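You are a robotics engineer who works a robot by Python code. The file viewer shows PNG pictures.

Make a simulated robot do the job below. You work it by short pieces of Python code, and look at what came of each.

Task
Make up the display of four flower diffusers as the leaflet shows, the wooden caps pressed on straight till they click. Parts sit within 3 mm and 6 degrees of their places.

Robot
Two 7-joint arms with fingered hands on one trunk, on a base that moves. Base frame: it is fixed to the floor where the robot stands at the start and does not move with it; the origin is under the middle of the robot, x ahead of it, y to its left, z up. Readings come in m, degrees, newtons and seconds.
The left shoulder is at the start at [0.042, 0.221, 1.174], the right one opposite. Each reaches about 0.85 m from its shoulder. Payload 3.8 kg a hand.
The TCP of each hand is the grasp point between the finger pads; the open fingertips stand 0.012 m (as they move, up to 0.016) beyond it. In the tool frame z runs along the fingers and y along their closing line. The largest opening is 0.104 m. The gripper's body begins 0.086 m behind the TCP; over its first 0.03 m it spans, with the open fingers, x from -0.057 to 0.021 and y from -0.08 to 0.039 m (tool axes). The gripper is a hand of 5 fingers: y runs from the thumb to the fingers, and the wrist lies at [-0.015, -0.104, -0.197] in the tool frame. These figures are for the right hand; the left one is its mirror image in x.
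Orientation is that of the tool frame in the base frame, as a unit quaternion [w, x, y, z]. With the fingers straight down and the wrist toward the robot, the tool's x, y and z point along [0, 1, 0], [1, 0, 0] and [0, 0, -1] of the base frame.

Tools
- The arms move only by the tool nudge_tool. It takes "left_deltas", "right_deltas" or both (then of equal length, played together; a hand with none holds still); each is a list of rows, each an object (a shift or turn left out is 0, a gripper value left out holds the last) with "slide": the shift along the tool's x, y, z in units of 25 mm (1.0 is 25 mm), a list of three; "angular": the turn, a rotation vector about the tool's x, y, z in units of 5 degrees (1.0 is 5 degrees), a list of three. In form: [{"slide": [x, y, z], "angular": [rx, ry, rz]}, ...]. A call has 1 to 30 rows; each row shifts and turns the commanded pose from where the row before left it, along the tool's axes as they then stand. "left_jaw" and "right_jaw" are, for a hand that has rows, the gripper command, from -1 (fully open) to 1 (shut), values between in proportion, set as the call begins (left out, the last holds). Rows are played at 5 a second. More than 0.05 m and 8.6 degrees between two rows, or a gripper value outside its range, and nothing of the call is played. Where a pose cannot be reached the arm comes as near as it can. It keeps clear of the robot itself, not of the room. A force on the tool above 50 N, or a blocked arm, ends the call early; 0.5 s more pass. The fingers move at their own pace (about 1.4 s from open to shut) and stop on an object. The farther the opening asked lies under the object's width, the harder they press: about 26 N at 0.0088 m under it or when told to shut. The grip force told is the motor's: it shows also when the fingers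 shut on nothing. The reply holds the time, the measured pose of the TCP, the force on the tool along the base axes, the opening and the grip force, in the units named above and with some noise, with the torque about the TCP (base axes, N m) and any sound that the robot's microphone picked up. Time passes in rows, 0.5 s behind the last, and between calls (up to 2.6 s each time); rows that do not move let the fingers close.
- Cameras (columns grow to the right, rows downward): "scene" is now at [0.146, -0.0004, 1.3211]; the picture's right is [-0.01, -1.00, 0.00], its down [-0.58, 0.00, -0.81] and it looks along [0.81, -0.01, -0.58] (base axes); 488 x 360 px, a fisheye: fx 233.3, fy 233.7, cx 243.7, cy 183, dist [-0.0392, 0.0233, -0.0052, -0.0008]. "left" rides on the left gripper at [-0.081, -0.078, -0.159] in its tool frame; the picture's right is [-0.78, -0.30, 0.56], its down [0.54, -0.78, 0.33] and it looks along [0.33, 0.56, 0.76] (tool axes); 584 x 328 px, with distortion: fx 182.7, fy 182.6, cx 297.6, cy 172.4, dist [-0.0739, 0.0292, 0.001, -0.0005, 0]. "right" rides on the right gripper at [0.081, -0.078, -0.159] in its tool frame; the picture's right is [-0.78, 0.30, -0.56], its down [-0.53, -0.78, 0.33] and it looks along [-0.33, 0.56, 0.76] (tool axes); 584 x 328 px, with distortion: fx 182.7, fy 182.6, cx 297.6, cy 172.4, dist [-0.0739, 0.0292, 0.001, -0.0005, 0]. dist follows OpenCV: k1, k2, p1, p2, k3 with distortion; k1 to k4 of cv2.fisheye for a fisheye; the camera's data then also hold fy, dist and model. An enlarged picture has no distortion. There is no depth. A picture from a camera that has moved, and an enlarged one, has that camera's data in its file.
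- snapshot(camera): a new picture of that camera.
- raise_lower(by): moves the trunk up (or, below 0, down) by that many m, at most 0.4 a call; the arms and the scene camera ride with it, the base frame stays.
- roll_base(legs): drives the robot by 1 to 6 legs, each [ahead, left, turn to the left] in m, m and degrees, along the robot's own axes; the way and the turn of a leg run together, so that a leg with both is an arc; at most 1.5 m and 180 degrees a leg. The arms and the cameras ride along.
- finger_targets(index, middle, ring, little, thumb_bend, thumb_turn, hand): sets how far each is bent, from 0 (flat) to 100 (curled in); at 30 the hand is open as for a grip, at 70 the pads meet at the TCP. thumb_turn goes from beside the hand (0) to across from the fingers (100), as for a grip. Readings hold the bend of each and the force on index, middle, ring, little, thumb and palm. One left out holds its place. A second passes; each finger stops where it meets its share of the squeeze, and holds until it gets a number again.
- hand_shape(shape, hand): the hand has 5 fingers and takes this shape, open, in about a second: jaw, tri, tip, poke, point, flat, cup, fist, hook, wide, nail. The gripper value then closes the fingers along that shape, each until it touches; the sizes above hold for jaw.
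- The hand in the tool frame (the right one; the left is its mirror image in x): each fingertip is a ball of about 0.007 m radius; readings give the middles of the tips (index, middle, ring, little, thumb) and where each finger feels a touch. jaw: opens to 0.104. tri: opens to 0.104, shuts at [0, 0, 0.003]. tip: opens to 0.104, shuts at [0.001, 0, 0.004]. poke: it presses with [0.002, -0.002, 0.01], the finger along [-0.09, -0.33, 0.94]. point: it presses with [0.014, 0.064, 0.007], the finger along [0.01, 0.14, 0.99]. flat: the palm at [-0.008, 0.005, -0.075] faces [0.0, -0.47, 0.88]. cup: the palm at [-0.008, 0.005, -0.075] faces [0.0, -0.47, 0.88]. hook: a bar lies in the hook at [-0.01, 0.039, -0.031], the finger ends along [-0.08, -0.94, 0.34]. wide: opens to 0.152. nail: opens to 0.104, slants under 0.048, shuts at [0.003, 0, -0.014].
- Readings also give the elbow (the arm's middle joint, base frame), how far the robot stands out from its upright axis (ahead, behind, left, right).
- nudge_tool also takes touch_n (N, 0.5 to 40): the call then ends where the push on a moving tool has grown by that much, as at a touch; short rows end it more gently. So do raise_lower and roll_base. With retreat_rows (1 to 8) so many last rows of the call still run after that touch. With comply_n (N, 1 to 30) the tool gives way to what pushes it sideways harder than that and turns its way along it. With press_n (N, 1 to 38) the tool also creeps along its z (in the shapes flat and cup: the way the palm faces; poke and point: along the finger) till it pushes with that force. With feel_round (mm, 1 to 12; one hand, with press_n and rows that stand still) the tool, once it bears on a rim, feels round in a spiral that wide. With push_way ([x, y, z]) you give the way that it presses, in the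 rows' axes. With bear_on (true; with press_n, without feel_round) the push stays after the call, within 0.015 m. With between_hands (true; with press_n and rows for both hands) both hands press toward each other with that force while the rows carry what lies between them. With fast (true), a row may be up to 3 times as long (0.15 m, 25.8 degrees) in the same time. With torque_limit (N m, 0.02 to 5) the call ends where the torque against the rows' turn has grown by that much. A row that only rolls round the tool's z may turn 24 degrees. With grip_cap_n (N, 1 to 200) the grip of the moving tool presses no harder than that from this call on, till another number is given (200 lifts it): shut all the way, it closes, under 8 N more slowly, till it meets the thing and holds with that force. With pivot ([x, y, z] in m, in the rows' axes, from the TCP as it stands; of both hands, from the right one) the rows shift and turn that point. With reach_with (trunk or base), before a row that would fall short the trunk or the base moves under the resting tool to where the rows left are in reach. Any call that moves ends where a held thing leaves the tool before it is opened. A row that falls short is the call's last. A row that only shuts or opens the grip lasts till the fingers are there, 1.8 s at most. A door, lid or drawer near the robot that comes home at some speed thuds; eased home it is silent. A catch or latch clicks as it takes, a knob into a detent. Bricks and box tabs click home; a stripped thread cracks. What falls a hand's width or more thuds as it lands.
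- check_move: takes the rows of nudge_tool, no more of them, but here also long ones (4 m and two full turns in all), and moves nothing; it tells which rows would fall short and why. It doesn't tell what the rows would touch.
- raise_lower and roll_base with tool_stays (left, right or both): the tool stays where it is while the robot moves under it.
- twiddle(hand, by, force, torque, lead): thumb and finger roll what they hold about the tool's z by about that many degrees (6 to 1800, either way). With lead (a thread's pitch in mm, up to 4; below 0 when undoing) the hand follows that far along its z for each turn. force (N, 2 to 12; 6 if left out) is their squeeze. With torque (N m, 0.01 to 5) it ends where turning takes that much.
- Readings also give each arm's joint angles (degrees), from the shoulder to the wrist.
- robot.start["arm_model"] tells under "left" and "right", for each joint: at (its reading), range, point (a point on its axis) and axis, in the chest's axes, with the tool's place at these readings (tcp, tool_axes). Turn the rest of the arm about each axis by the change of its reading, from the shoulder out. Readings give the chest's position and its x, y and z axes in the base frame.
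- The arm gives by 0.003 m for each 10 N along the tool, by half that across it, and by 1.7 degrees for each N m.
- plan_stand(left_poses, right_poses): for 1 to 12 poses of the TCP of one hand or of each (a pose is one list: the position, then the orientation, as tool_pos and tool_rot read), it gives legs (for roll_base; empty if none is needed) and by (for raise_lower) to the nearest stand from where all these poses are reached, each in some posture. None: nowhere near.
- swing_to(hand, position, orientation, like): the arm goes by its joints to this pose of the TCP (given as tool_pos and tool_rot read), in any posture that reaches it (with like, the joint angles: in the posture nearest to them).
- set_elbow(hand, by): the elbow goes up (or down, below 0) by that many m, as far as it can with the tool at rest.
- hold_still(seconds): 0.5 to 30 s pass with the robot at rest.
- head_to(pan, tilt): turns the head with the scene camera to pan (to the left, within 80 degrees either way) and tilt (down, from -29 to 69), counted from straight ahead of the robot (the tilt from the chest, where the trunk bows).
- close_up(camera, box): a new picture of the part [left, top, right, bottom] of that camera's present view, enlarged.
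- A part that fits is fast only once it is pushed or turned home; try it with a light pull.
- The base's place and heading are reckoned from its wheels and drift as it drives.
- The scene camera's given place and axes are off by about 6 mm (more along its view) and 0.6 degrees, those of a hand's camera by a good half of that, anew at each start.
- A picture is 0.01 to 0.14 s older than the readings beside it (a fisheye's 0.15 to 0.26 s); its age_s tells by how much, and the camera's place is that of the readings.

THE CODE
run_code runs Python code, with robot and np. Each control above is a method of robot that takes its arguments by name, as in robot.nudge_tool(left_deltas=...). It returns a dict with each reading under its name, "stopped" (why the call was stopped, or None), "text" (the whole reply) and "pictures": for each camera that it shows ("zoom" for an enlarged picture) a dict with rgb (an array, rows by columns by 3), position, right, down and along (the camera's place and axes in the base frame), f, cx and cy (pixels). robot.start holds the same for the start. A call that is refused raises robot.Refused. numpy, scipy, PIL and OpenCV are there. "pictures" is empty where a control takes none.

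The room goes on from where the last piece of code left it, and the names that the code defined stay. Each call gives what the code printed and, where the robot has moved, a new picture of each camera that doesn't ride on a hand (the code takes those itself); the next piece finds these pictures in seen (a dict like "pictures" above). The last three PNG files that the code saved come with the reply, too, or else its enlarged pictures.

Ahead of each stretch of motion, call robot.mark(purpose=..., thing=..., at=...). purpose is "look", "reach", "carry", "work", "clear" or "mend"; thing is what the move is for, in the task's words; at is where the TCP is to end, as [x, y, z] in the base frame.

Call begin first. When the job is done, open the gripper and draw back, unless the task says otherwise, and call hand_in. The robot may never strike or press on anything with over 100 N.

Request:
begin()

```text
The code runs in /workdir/runs/start0.
time: 0.0
left_tool_pos: [0.3672, 0.4692, 1.1151]
left_tool_rot: [0.0, 0.707, 0.707, -0.001]
left_contact_force: [-0.2, -0.4, 0.3]
left_wrist_torque: [-0.03, 0.0, 0.0]
left_width: 0.1038
left_gripper_force: 0.1
left_shape: jaw
left_bend: [30.0, 30.0, 30.0, 30.0, 30.0, 97.0]
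left_finger forces: [0.1, 0.0, 0.0, 0.1, 0.0, 0.0]
left_fingertips: [[-0.0061, 0.059, 0.003], [0.0106, 0.0588, 0.0037], [0.0275, 0.0602, 0.0002], [0.0431, 0.0574, -0.0183], [0.001, -0.059, 0.0023]]
left_joint angles: [3.1, 62.3, 50.4, 118.2, 74.4, -105.1, 6.2]
left_elbow: [0.0558, 0.4902, 1.0557]
right_tool_pos: [0.492, -0.0137, 1.1639]
right_tool_rot: [0.0, 0.708, 0.707, -0.001]
right_contact_force: [-0.3, 0.8, -0.2]
right_wrist_torque: [-0.01, 0.0, 0.03]
right_width: 0.1035
right_gripper_force: 0.1
right_shape: jaw
right_bend: [30.0, 30.0, 30.0, 30.0, 30.0, 97.0]
right_finger forces: [0.0, 0.1, 0.0, 0.1, 0.1, 0.1]
right_fingertips: [[0.0065, 0.0581, 0.0031], [-0.0114, 0.0589, 0.0039], [-0.0275, 0.0594, -0.0002], [-0.0425, 0.0571, -0.0192], [0.0005, -0.059, 0.0021]]
right_joint angles: [99.0, 22.5, -61.1, 102.0, -119.5, 108.2, -113.5]
right_elbow: [0.3187, -0.3094, 1.2012]
trunk travel left (down, up): [-0.25, 0.206]
robot x, y, heading: [-0.0005, -0.0012, 0.1]
stands out: [0.568, 0.316, 0.553, 0.379]
chest position: [0.0029, 0.0004, 1.1783]
chest axes: [[0.9936, 0.0, -0.113], [0.0, 1.0, -0.0001], [0.113, 0.0001, 0.9936]]
head pan, tilt: [-0.3, 29.0]
at 0 s; pictures: scene
```

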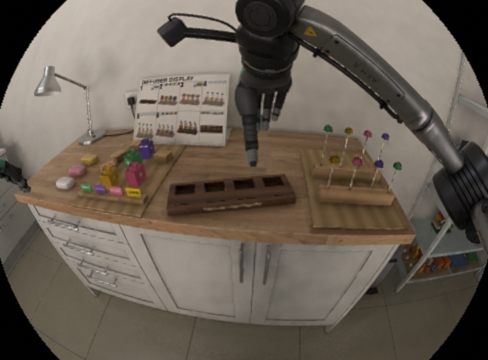

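```python
from PIL import Image
import numpy as np, cv2
print(robot.start.keys())
p=robot.start['pictures']['scene']
print({k:v for k,v in p.items() if k!='rgb'})
def save(pic,name,scale=1):
    im=Image.fromarray(pic['rgb'].astype(np.uint8))
    if scale!=1: im=im.resize((int(im.width*scale),int(im.height*scale)),Image.LANCZOS)
    im.save(name)
r=robot.close_up(camera='scene',box=[125,65,240,152]); z1=r['pictures']['zoom']; print(z1['rgb'].shape,{k:v for k,v in z1.items() if k!='rgb'}); save(z1,'a.png')
r=robot.close_up(camera='scene',box=[45,125,185,225]); z2=r['pictures']['zoom']; save(z2,'b.png')
r=robot.close_up(camera='scene',box=[290,115,425,235]); z3=r['pictures']['zoom']; save(z3,'c.png')
print(robot.start['arm_model'])
```

```text
dict_keys(['stopped', 'text', 'time', 'left_tool_pos', 'left_tool_rot', 'left_contact_force', 'left_wrist_torque', 'left_width', 'left_gripper_force', 'left_shape', 'left_bend', 'left_finger forces', 'left_fingertips', 'left_joint angles', 'left_elbow', 'right_tool_pos', 'right_tool_rot', 'right_contact_force', 'right_wrist_torque', 'right_width', 'right_gripper_force', 'right_shape', 'right_bend', 'right_finger forces', 'right_fingertips', 'right_joint angles', 'right_elbow', 'trunk travel left (down, up)', 'robot x, y, heading', 'stands out', 'chest position', 'chest axes', 'head pan, tilt', 'pictures', 'arm_model'])
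{'position': array([ 1.4600e-01, -4.0000e-04,  1.3211e+00]), 'right': array([-5.8e-03, -1.0e+00,  8.0e-04]), 'down': array([-0.5801,  0.0027, -0.8145]), 'along': array([ 0.8145, -0.0052, -0.5801]), 'f': 233.3, 'cx': 243.7, 'cy': 183.0, 'fy': 233.7, 'dist': array([-0.0392,  0.0233, -0.0052, -0.0008]), 'model': 'fisheye', 'age_s': 0.192}
(488, 488, 3) {'position': array([ 1.4600e-01, -4.0000e-04,  1.3211e+00]), 'right': array([-5.8e-03, -1.0e+00,  8.0e-04]), 'down': array([-0.5801,  0.0027, -0.8145]), 'along': array([ 0.8145, -0.0052, -0.5801]), 'f': 791.5, 'cx': 500.5, 'cy': 544.9, 'age_s': 0.192}
{'left': {'at': [3.07, 62.34, 50.42, 118.22, 74.37, -105.14, 6.15], 'range': [[-66.0, 170.0], [-23.0, 147.0], [-147.0, 147.0], [2.0, 144.0], [-164.0, 164.0], [-115.0, 115.0], [-172.0, 172.0]], 'point': [[0.0397, 0.1519, 0.0003], [0.0397, 0.221, 0.0003], [0.0419, 0.2986, -0.0403], [0.0647, 0.4902, -0.1139], [0.128, 0.5074, -0.0267], [0.2432, 0.4843, 0.1628], [0.281, 0.4843, 0.1229]], 'axis': [[0.0, -1.0, -0.0001], [0.9986, 0.0, 0.0537], [-0.0249, -0.8858, 0.4634], [0.8, -0.2957, -0.5221], [-0.5165, 0.1036, -0.85], [-0.0786, -0.9942, -0.0735], [-0.6882, 0.0008, 0.7255]], 'slides': [False, False, False, False, False, False, False], 'tcp': [0.3692, 0.4692, -0.0213], 'tool_axes': [[0.0008, 1.0, -0.0003], [0.9936, -0.0008, 0.113], [0.113, -0.0004, -0.9936]]}, 'right': {'at': [98.96, 22.49, -61.11, 102.01, -119.53, 108.23, -113.52], 'range': [[-66.0, 170.0], [-23.0, 147.0], [-147.0, 147.0], [2.0, 144.0], [-164.0, 164.0], [-115.0, 115.0], [-172.0, 172.0]], 'point': [[0.0397, -0.1522, 0.0002], [0.0397, -0.2212, 0.0002], [0.1197, -0.2547, 0.0128], [0.3138, -0.309, 0.0579], [0.3481, -0.2237, 0.1166], [0.3614, -0.0295, 0.2254], [0.3992, -0.0295, 0.1855]], 'axis': [[0.0, -1.0, -0.0001], [0.156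, 0.0001, -0.9878], [0.9127, -0.3825, 0.1441], [-0.3191, -0.4465, 0.8359], [0.0598, 0.8708, 0.488], [-0.6657, 0.3991, -0.6306], [0.6878, 0.0003, -0.7259]], 'slides': [False, False, False, False, False, False, False], 'tcp': [0.4874, -0.0144, 0.0412], 'tool_axes': [[-0.0002, 1.0, 0.0002], [0.9937, 0.0001, 0.1124], [0.1124, 0.0003, -0.9937]]}}
at 0 s; pictures: a.png, b.png, c.png
```

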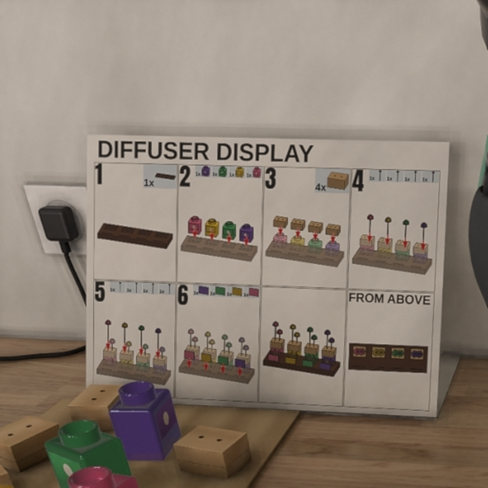

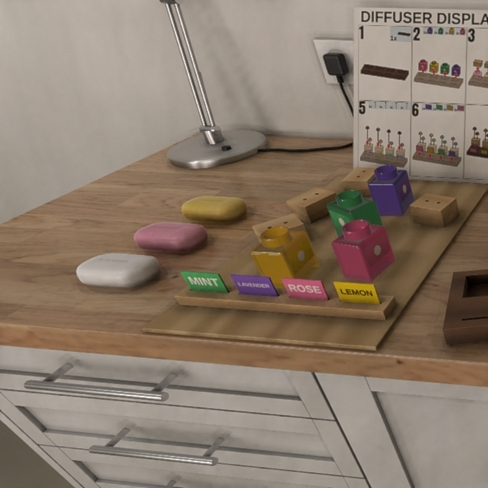

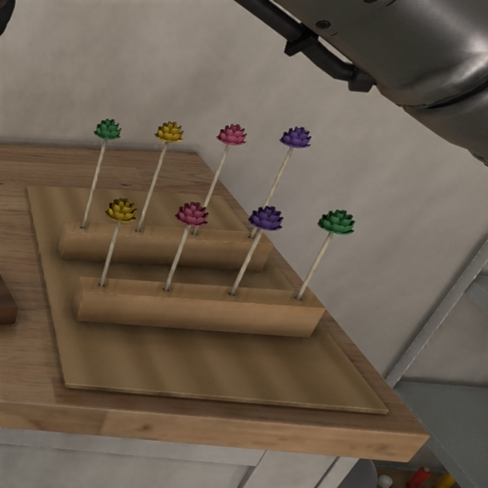

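```python
def zoom(box,name,cam='scene',scale=2):
    r=robot.close_up(camera=cam,box=list(box)); z=r['pictures']['zoom']; save(z,name,scale); return z
zoom([155,86,207,118],'a.png')
zoom([133,108,185,143],'b.png')
zoom([178,108,230,146],'c.png')
```

```text
at 0 s; pictures: a.png, b.png, c.png
```

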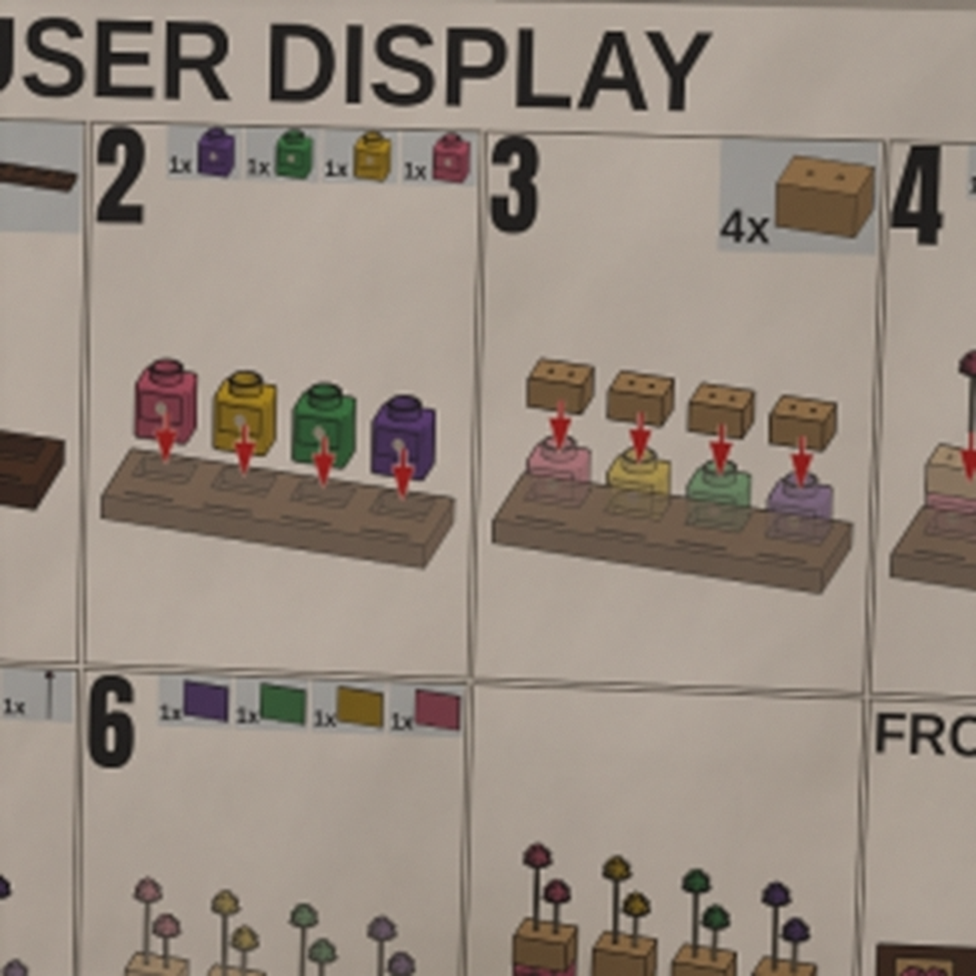

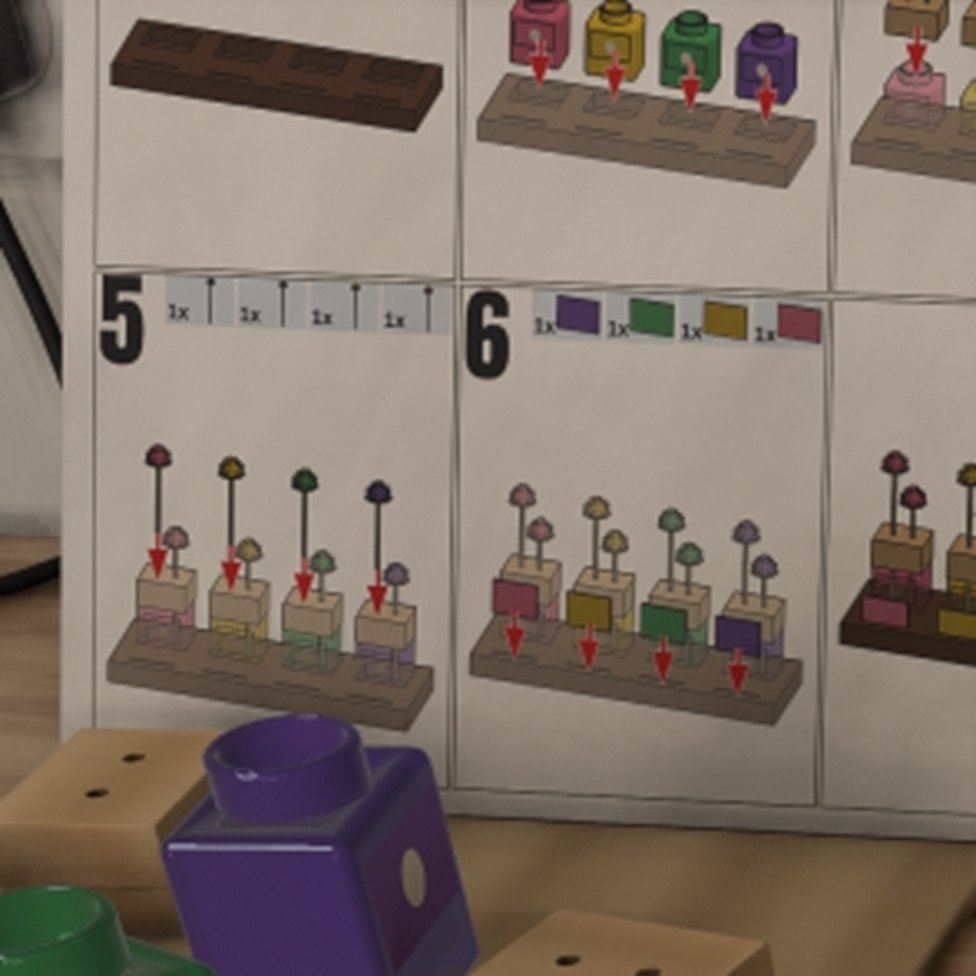

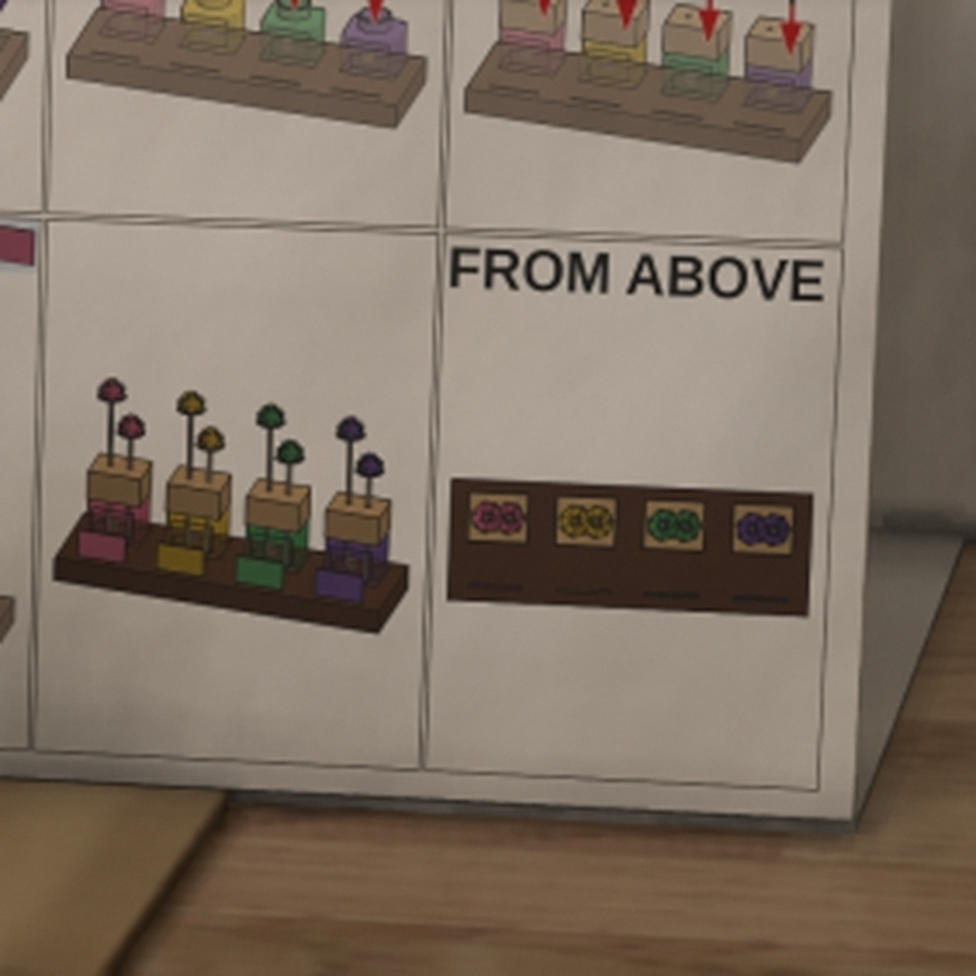

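```python
zoom([197,88,231,120],'a.png')
zoom([70,133,178,208],'b.png')
zoom([160,160,305,225],'c.png')
```

```text
at 0 s; pictures: a.png, b.png, c.png
```

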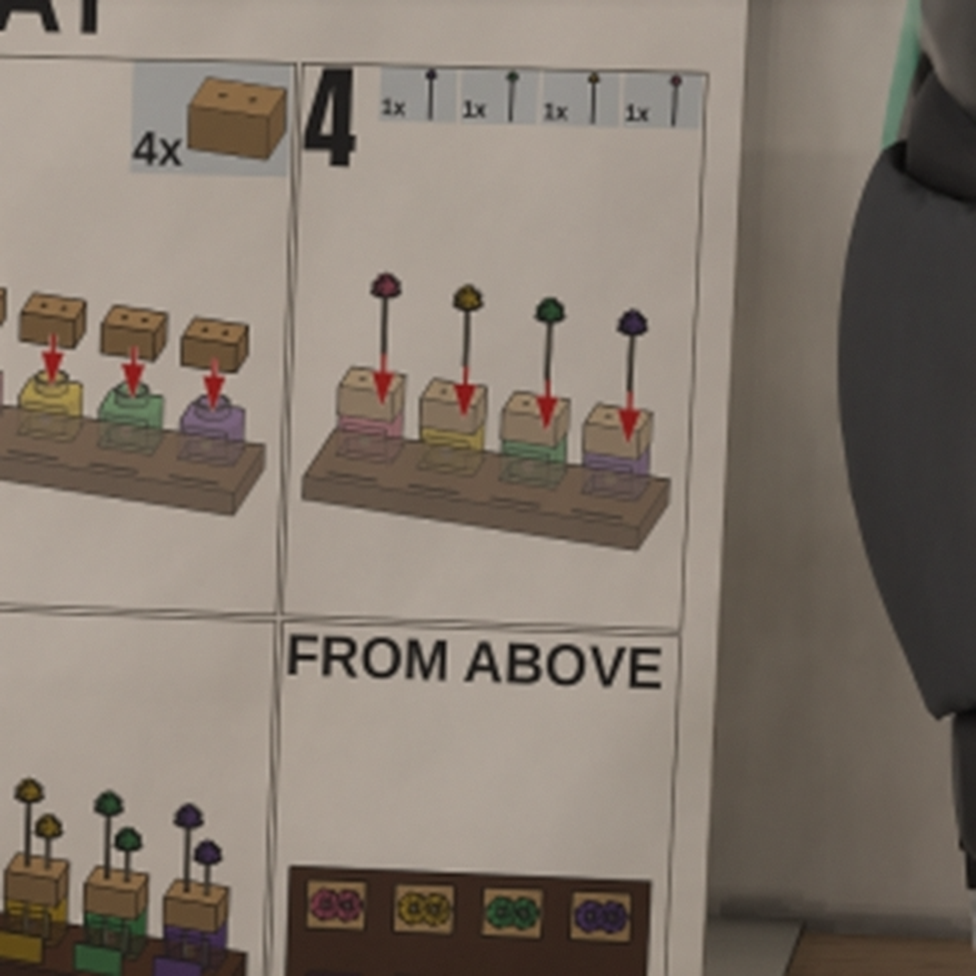

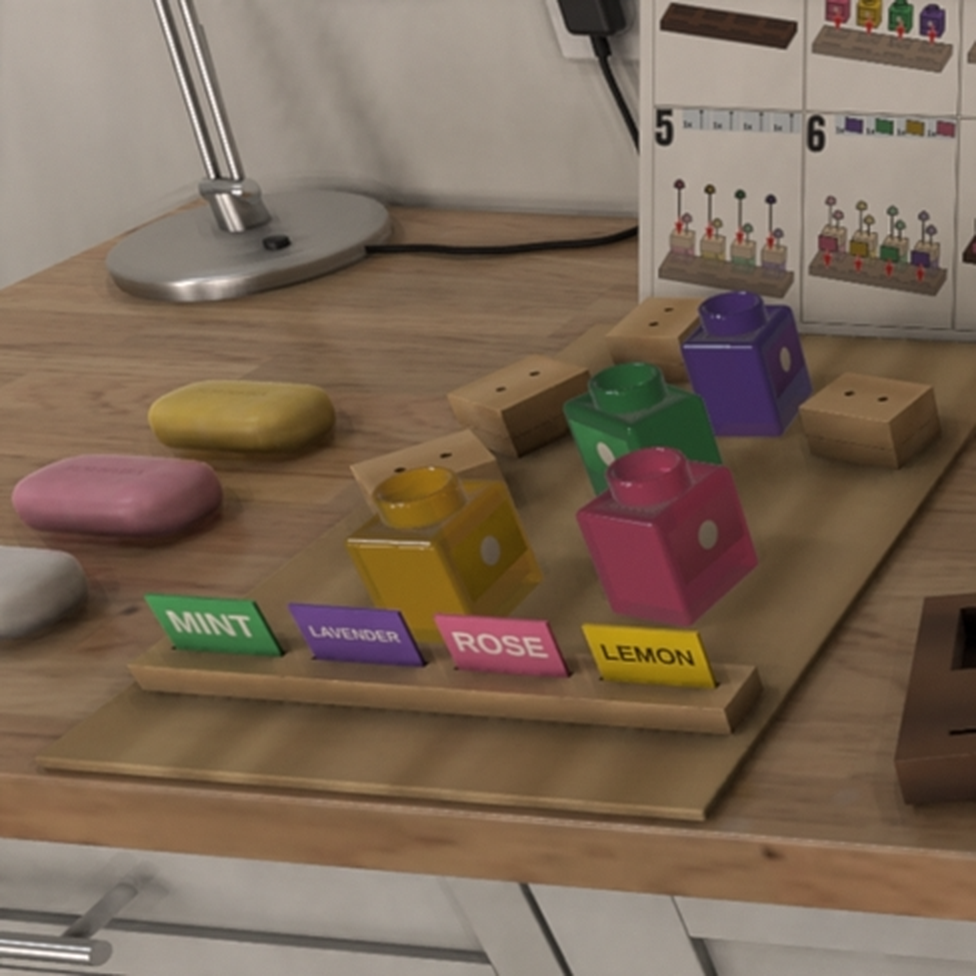

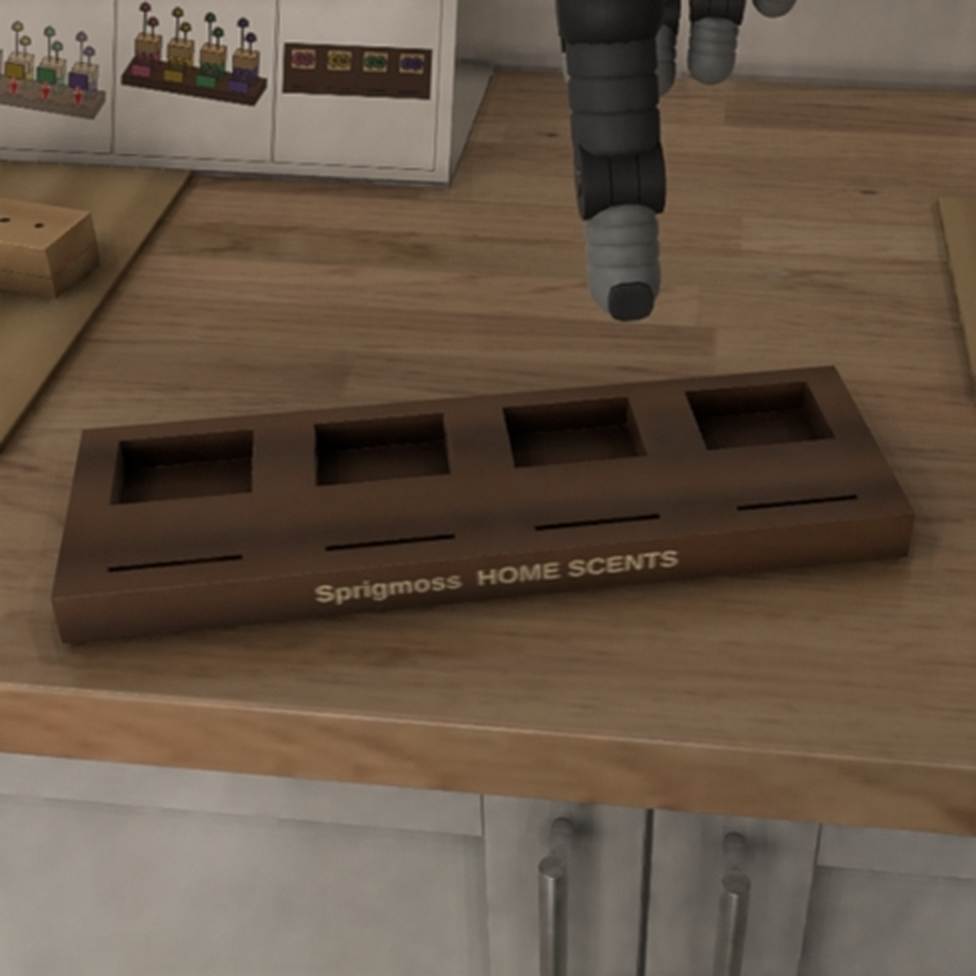

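```python
rl=robot.snapshot(camera='left'); rr=robot.snapshot(camera='right')
L0=rl['pictures']['left']; R0=rr['pictures']['right']
save(L0,'a.png',2); save(R0,'b.png',2)
for q in (L0,R0): print({k:v for k,v in q.items() if k!='rgb'})
print(rl['text'])
```

```text
{'position': array([0.2884, 0.389 , 1.2721]), 'right': array([-0.2972, -0.7757, -0.5567]), 'down': array([-0.7759,  0.5361, -0.3327]), 'along': array([ 0.5565,  0.333 , -0.7611]), 'f': 182.7, 'cx': 297.6, 'cy': 172.4, 'fy': 182.6, 'dist': array([-0.0739,  0.0292,  0.001 , -0.0005,  0.    ]), 'model': 'radial', 'age_s': 0.094}
{'position': array([0.4127, 0.0675, 1.3227]), 'right': array([ 0.2959, -0.7753,  0.558 ]), 'down': array([-0.7773, -0.5349, -0.3312]), 'along': array([ 0.5552, -0.3357, -0.7609]), 'f': 182.7, 'cx': 297.6, 'cy': 172.4, 'fy': 182.6, 'dist': array([-0.0739,  0.0292,  0.001 , -0.0005,  0.    ]), 'model': 'radial', 'age_s': 0.075}
taken
at 0 s; pictures: a.png, b.png
```

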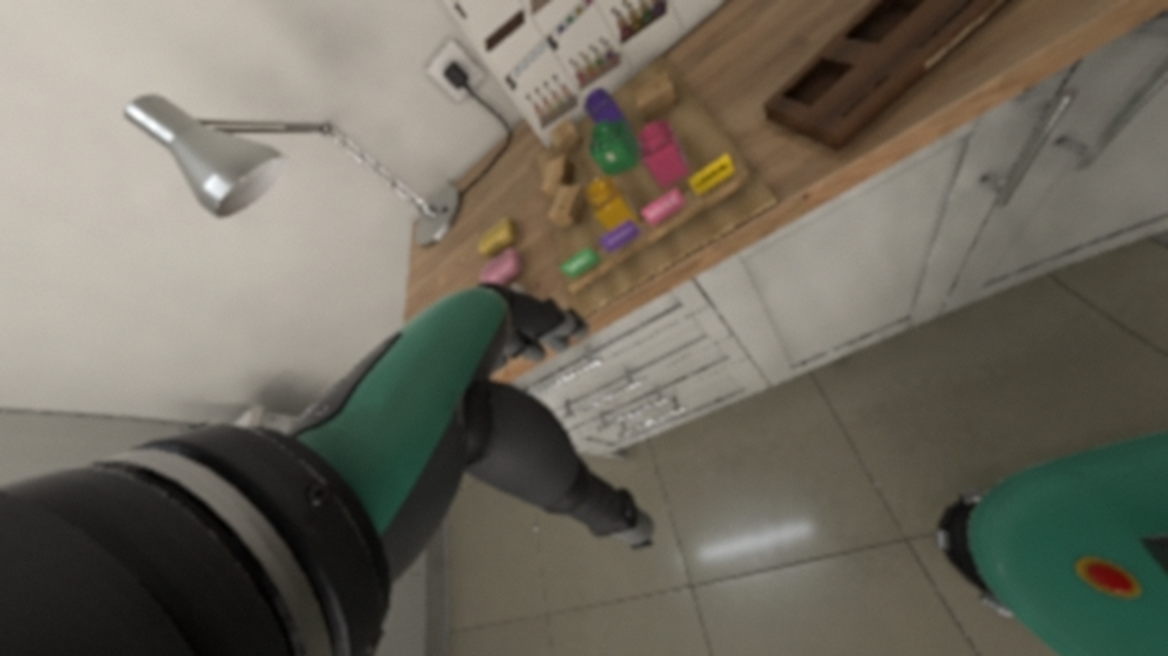

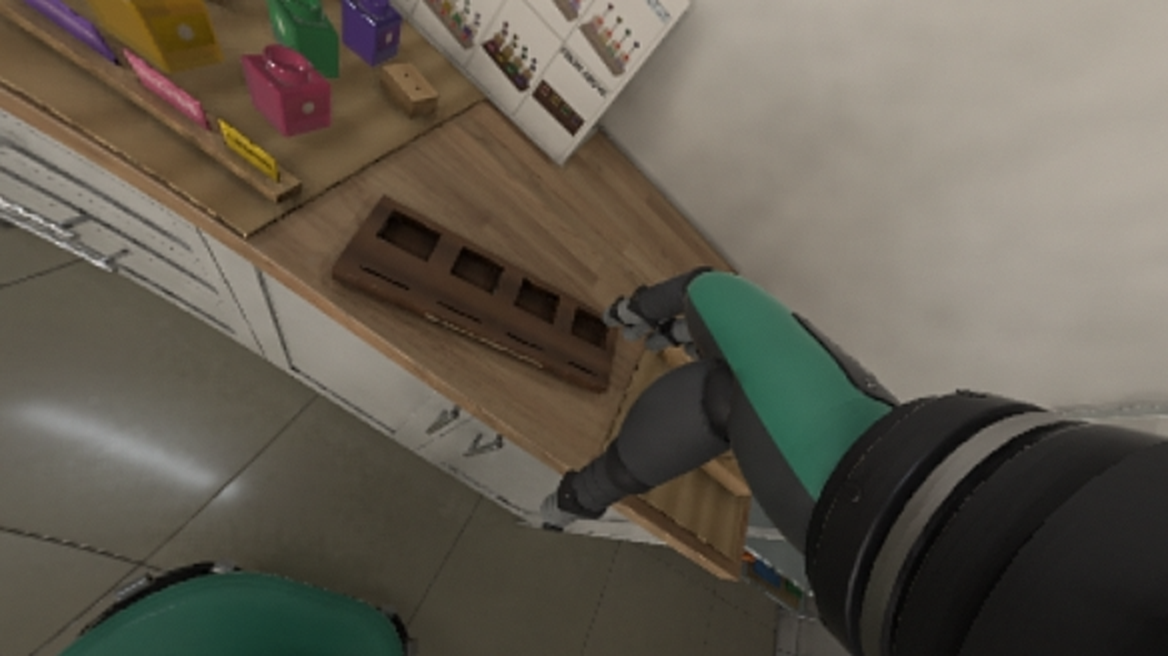

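```python
from scipy.spatial.transform import Rotation as Rot
from scipy.optimize import least_squares
from PIL import ImageDraw
np.set_printoptions(precision=4,suppress=True,linewidth=160)
def axes(p):
    M=np.array([p['right'],p['down'],p['along']],float).T
    u,s,vt=np.linalg.svd(M); return u@vt
def ray(p,u,v):
    fy=p.get('fy',p['f'])
    if 'dist' in p and p.get('dist') is not None:
        K=np.array([[p['f'],0,p['cx']],[0,fy,p['cy']],[0,0,1]])
        pt=np.array([[[u,v]]],float)
        if p['model']=='fisheye': x,y=cv2.fisheye.undistortPoints(pt,K,np.array(p['dist'],float))[0,0]
        else: x,y=cv2.undistortPointsIter(pt,K,np.array(p['dist'],float),None,None,(3,100,1e-9))[0,0]
    else: x,y=(u-p['cx'])/p['f'],(v-p['cy'])/fy
    d=axes(p)@np.array([x,y,1.]); return np.array(p['position'],float),d/np.linalg.norm(d)
def proj(p,P):
    P=np.atleast_2d(P).astype(float); c=(P-np.array(p['position']))@axes(p)
    fy=p.get('fy',p['f'])
    if 'dist' in p and p.get('dist') is not None:
        K=np.array([[p['f'],0,p['cx']],[0,fy,p['cy']],[0,0,1]])
        if p['model']=='fisheye': o=cv2.fisheye.projectPoints(c[:,None,:],np.zeros(3),np.zeros(3),K,np.array(p['dist'],float))[0][:,0]
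        else: o=cv2.projectPoints(c,np.zeros(3),np.zeros(3),K,np.array(p['dist'],float))[0][:,0]
    else: o=np.stack([p['cx']+p['f']*c[:,0]/c[:,2],p['cy']+fy*c[:,1]/c[:,2]],1)
    return o
def onz(p,u,v,z):
    o,d=ray(p,u,v); return o+d*(z-o[2])/d[2]
def tri(obs):
    A=np.zeros((3,3));b=np.zeros(3);rs=[ray(*o) for o in obs]
    for o,d in rs:
        M=np.eye(3)-np.outer(d,d);A+=M;b+=M@o
    P=np.linalg.solve(A,b)
    return P,[round(1000*np.linalg.norm(np.cross(P-o,d)),1) for o,d in rs]
def up(z,s=2):
    q=dict(z); q['rgb']=np.array(Image.fromarray(z['rgb'].astype(np.uint8)).resize((z['rgb'].shape[1]*s,z['rgb'].shape[0]*s),Image.LANCZOS))
    q['f']=z['f']*s; q['cx']=(z['cx']+.5)*s-.5; q['cy']=(z['cy']+.5)*s-.5
    if 'fy' in z: q['fy']=z['fy']*s
    return q
def zoom(box,name=None,cam='scene',s=2,gam=1.0):
    r=robot.close_up(camera=cam,box=[float(b) for b in box]); z=up(r['pictures']['zoom'],s)
    if name:
        Image.fromarray((255*(z['rgb']/255.)**gam).astype(np.uint8)).save(name)
    return z
S_base=zoom([160,160,305,225],'a.png',gam=0.7)
R_base=zoom([160,90,315,205],'b.png','right',gam=0.7)
L_base=zoom([340,0,480,110],'c.png','left',gam=0.7)
for q in (S_base,R_base,L_base): print(q['rgb'].shape,{k:v for k,v in q.items() if k!='rgb'})
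```

```text
(976, 976, 3) {'position': array([ 0.146 , -0.0004,  1.3211]), 'right': array([-0.0058, -1.    ,  0.0008]), 'down': array([-0.5801,  0.0027, -0.8145]), 'along': array([ 0.8145, -0.0052, -0.5801]), 'f': 1490.6, 'cx': 568.9, 'cy': 423.1, 'age_s': 0.192}
(654, 1168, 3) {'position': array([0.4127, 0.0675, 1.3227]), 'right': array([ 0.2959, -0.7753,  0.558 ]), 'down': array([-0.7773, -0.5349, -0.3312]), 'along': array([ 0.5552, -0.3357, -0.7609]), 'f': 997.2, 'cx': 927.5, 'cy': 470.9, 'age_s': 0.075}
(654, 1168, 3) {'position': array([0.2884, 0.389 , 1.2721]), 'right': array([-0.2972, -0.7757, -0.5567]), 'down': array([-0.7759,  0.5361, -0.3327]), 'along': array([ 0.5565,  0.333 , -0.7611]), 'f': 1010.6, 'cx': -64.7, 'cy': 1005.1, 'age_s': 0.094}
at 0 s; pictures: a.png, b.png, c.png
```

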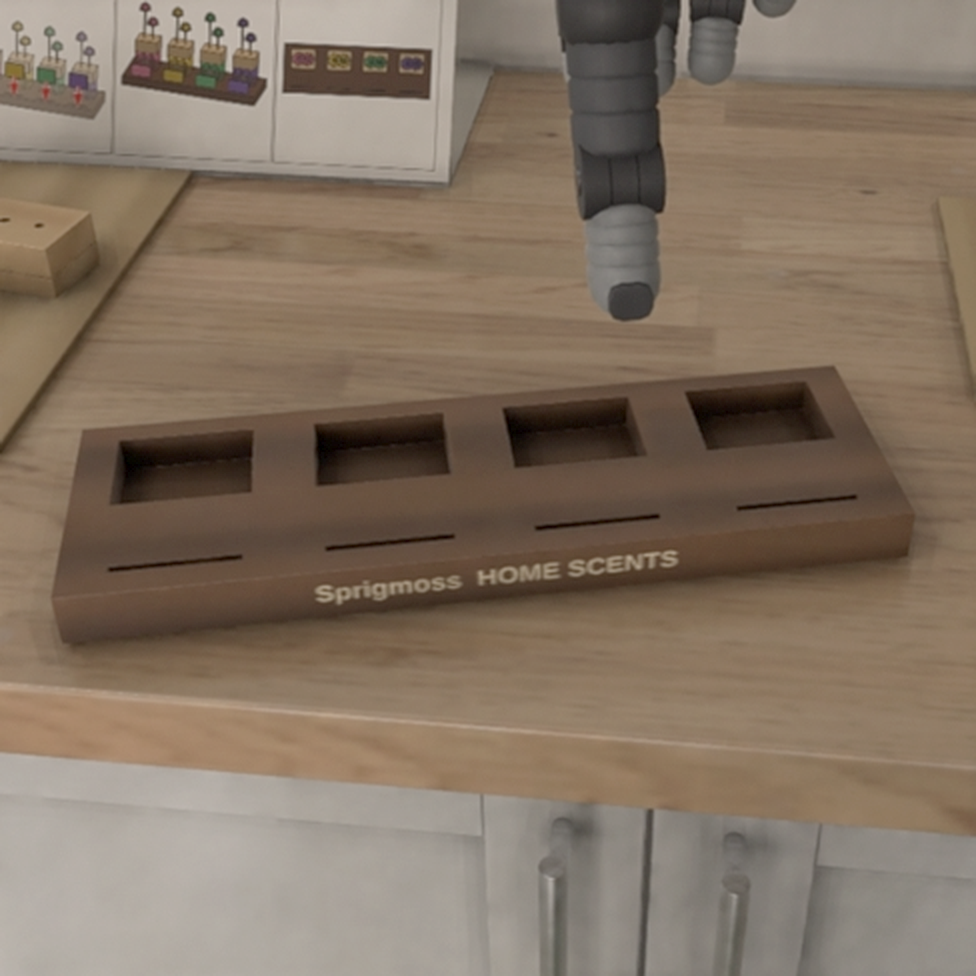

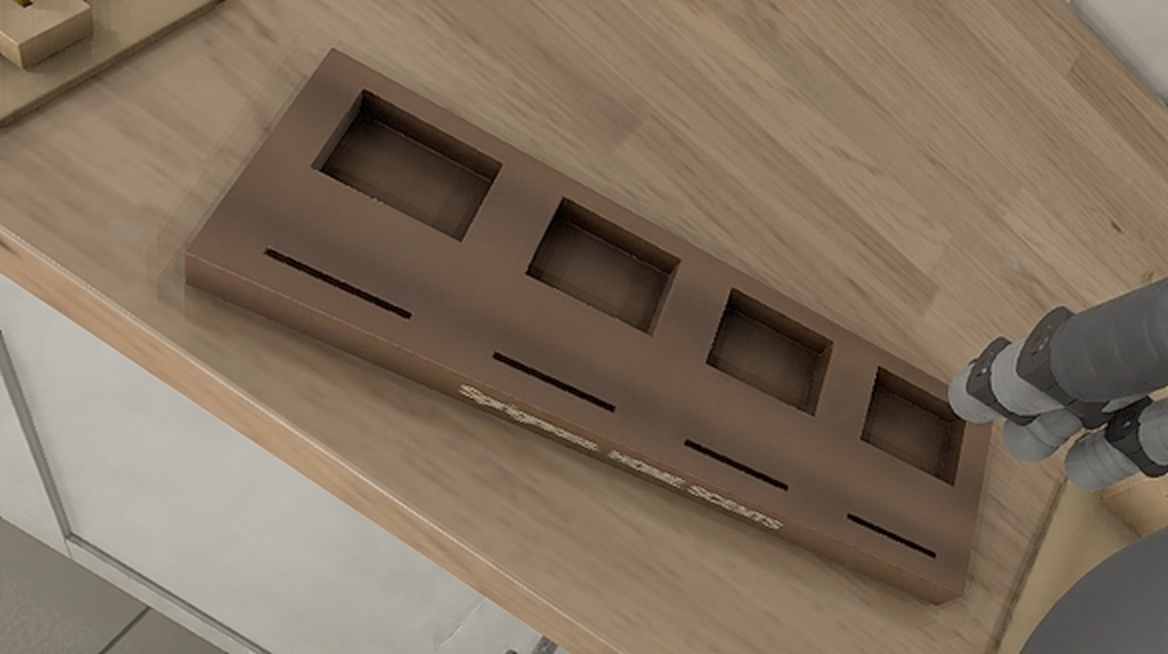

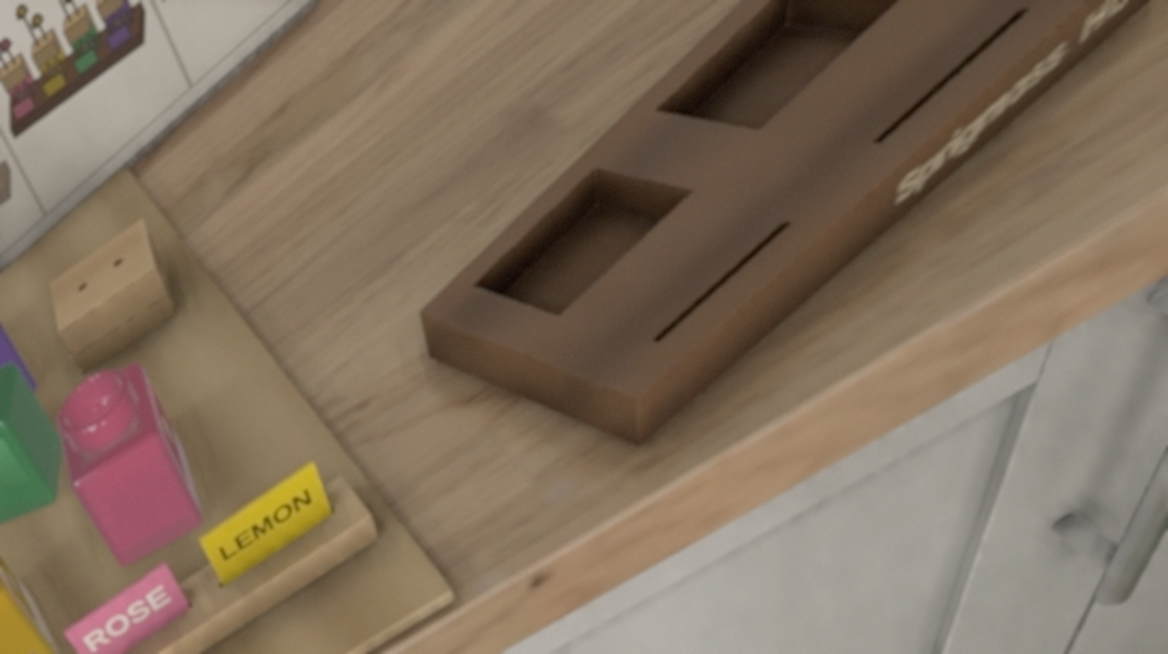

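```python
pts={
'TL_back':[(S_base,82,430),(R_base,332,48),(L_base,420,313)],
'TL_front':[(S_base,52,598),(R_base,186,251),(L_base,640,397)],
'BL_front':[(S_base,62,643),(R_base,186,284),(L_base,640,443)],
'p1_bl':[(S_base,120,440),(R_base,364,90),(L_base,474,286)],
'p1_br':[(S_base,254,430),(R_base,502,164),(L_base,596,169)],
'p1_fr':[(S_base,252,492),(R_base,461,240),(L_base,694,191)],
'p1_fl':[(S_base,109,504),(R_base,311,167),(L_base,558,315)],
'p2_bl':[(S_base,315,423),(R_base,564,197),(L_base,657,110)],
'p2_fl':[(S_base,317,486),(R_base,526,273),(L_base,760,129)],
'p2_br':[(S_base,443,413),(R_base,681,259)],
'p2_fr':[(S_base,451,474),(R_base,651,335)],
'p3_bl':[(S_base,503,408),(R_base,732,288)],
'p3_br':[(S_base,628,397),(R_base,833,342)],
'p3_fr':[(S_base,647,456),(R_base,814,415)],
'p3_fl':[(S_base,515,468),(R_base,706,363)],
'p4_bl':[(S_base,685,392),(R_base,879,366)],
'p4_fl':[(S_base,706,450),(R_base,861,439)],
'p4_fr':[(S_base,835,438),(R_base,953,485)],
'TR_front':[(S_base,914,514),(R_base,962,595)],
's1_l':[(S_base,108,570),(R_base,266,251),(L_base,656,340)],
's1_r':[(S_base,242,557),(R_base,411,316),(L_base,788,223)],
's2_l':[(S_base,326,549),(R_base,493,355),(L_base,878,141)],
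's2_r':[(S_base,454,537),(R_base,615,409),(L_base,1026,10)],
's3_l':[(S_base,535,528),(R_base,685,443)],
's3_r':[(S_base,659,517),(R_base,788,488)],
's4_l':[(S_base,738,508),(R_base,848,516)],
's4_r':[(S_base,857,497),(R_base,936,555)],
}
for k,o in pts.items():
    print(k,*tri(o), tri(o[1:])[0] if len(o)==3 else '')
S_bot=zoom([85,130,180,205],'a.png',gam=0.8)
R_bot=zoom([60,0,235,105],'b.png','right',gam=0.8)
L_bot=zoom([265,30,385,150],'c.png','left',gam=0.8)
```

```text
TL_back [0.7008 0.2148 0.926 ] [np.float64(4.2), np.float64(5.3), np.float64(3.2)] [0.7036 0.213  0.9251]
TL_front [0.5893 0.1972 0.925 ] [np.float64(4.9), np.float64(5.6), np.float64(3.3)] [0.5918 0.1951 0.9245]
BL_front [0.589  0.1973 0.9019] [np.float64(5.6), np.float64(5.2), np.float64(2.6)] [0.5916 0.195  0.9017]
p1_bl [0.6925 0.1956 0.9261] [np.float64(3.9), np.float64(5.2), np.float64(3.3)] [0.6951 0.1939 0.9252]
p1_br [0.7024 0.1379 0.9248] [np.float64(3.6), np.float64(5.3), np.float64(3.3)] [0.7042 0.1365 0.9251]
p1_fr [0.6573 0.1309 0.9246] [np.float64(4.1), np.float64(5.7), np.float64(3.5)] [0.6593 0.1292 0.9248]
p1_fl [0.6473 0.1891 0.9259] [np.float64(4.6), np.float64(5.2), np.float64(2.9)] [0.65   0.187  0.9253]
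p2_bl [0.7069 0.1104 0.925 ] [np.float64(3.5), np.float64(5.4), np.float64(3.5)] [0.7092 0.1086 0.9245]
p2_fl [0.662  0.1035 0.9241] [np.float64(4.1), np.float64(5.5), np.float64(3.3)] [0.664  0.1017 0.9242]
p2_br [0.7353 0.0544 0.9085] [np.float64(2.3), np.float64(2.3)] 
p2_fr [0.6872 0.0473 0.9084] [np.float64(2.7), np.float64(2.7)] 
p3_bl [0.7385 0.0258 0.9092] [np.float64(2.1), np.float64(2.1)] 
p3_br [ 0.7494 -0.0347  0.908 ] [np.float64(1.7), np.float64(1.7)] 
p3_fr [ 0.7032 -0.0424  0.9066] [np.float64(2.4), np.float64(2.4)] 
p3_fl [0.6912 0.0185 0.9088] [np.float64(2.5), np.float64(2.5)] 
p4_bl [ 0.7542 -0.0634  0.908 ] [np.float64(2.2), np.float64(2.2)] 
p4_fl [ 0.7062 -0.0703  0.9081] [np.float64(2.7), np.float64(2.7)] 
p4_fr [ 0.7173 -0.1317  0.9064] [np.float64(1.8), np.float64(1.8)] 
TR_front [ 0.6612 -0.1587  0.9057] [np.float64(2.2), np.float64(2.2)] 
s1_l [0.6063 0.1795 0.9251] [np.float64(4.9), np.float64(5.3), np.float64(2.9)] [0.6087 0.1774 0.9248]
s1_r [0.6153 0.1275 0.9238] [np.float64(4.6), np.float64(5.6), np.float64(3.3)] [0.6176 0.1254 0.9236]
s2_l [0.6202 0.0943 0.9239] [np.float64(4.2), np.float64(5.2), np.float64(3.0)] [0.622  0.0926 0.9244]
s2_r [0.6295 0.042  0.9224] [np.float64(4.3), np.float64(5.8), np.float64(3.6)] [0.6314 0.0401 0.9227]
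s3_l [0.6464 0.0086 0.9102] [np.float64(2.7), np.float64(2.7)] 
s3_r [ 0.6573 -0.0459  0.9076] [np.float64(2.8), np.float64(2.8)] 
s4_l [ 0.6622 -0.0806  0.9084] [np.float64(2.3), np.float64(2.3)] 
s4_r [ 0.6724 -0.1354  0.9067] [np.float64(2.5), np.float64(2.5)]
at 0 s; pictures: a.png, b.png, c.png
```

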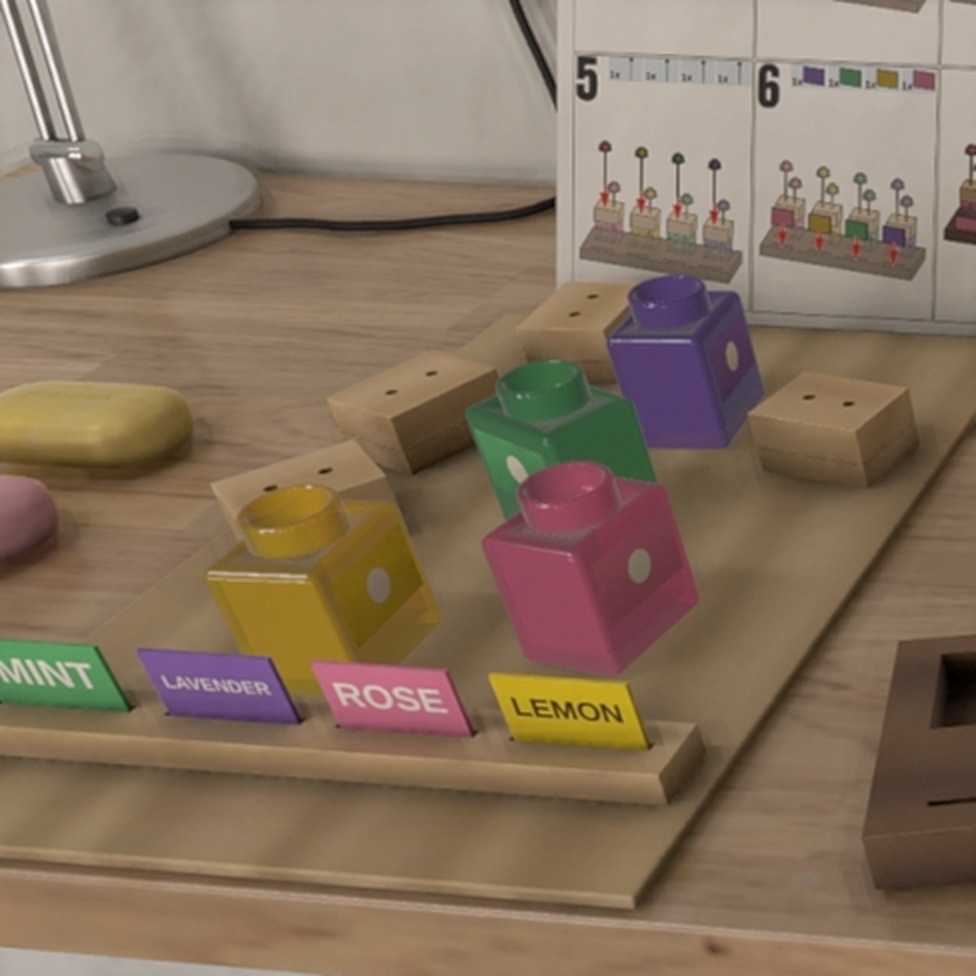

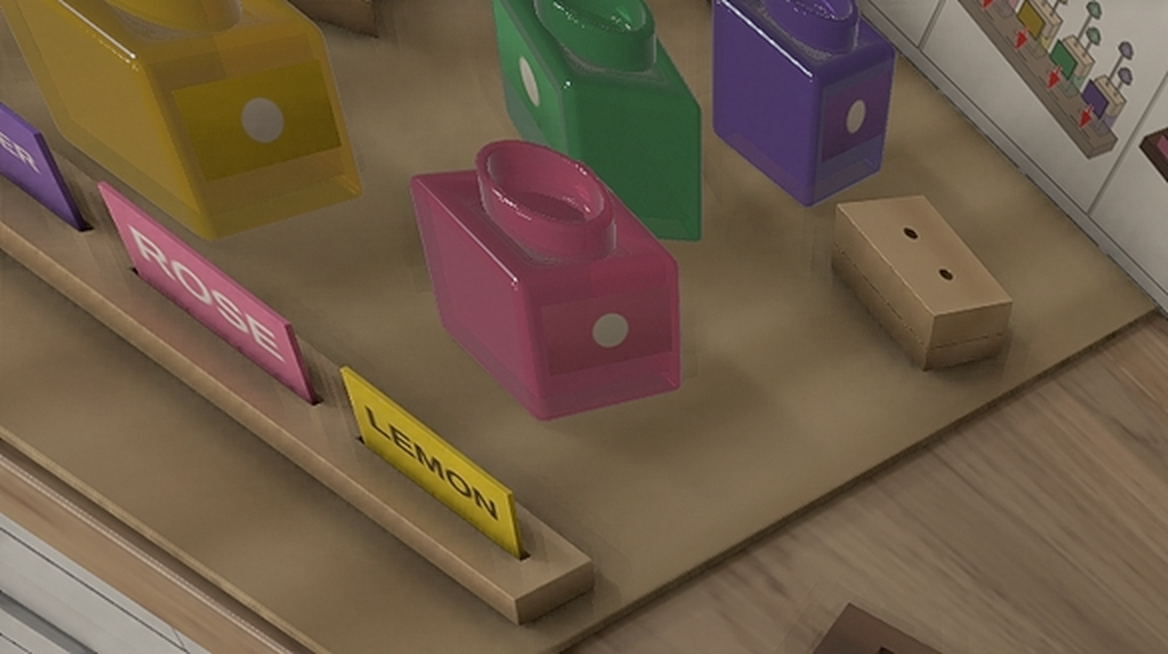

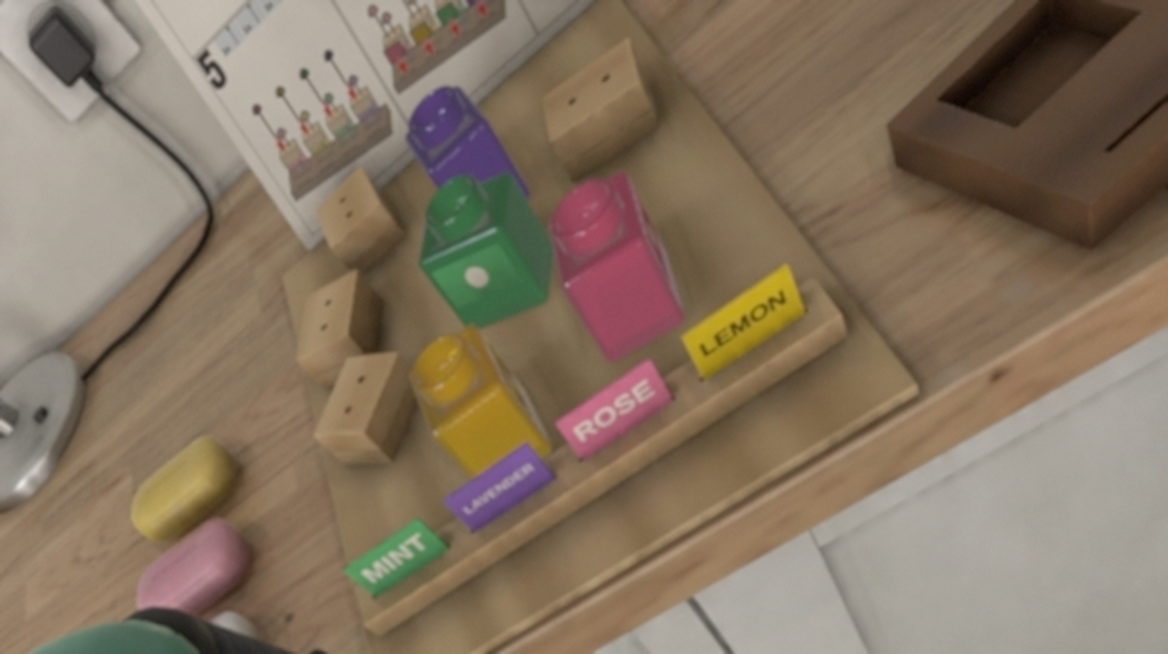

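```python
S_fl=zoom([300,115,412,215],'a.png',gam=0.8)
R_all=zoom([150,0,360,130],'b.png','right',gam=0.8)
S_leaf=zoom([125,65,240,152],'c.png',gam=0.8)
```

```text
at 0 s; pictures: a.png, b.png, c.png
```

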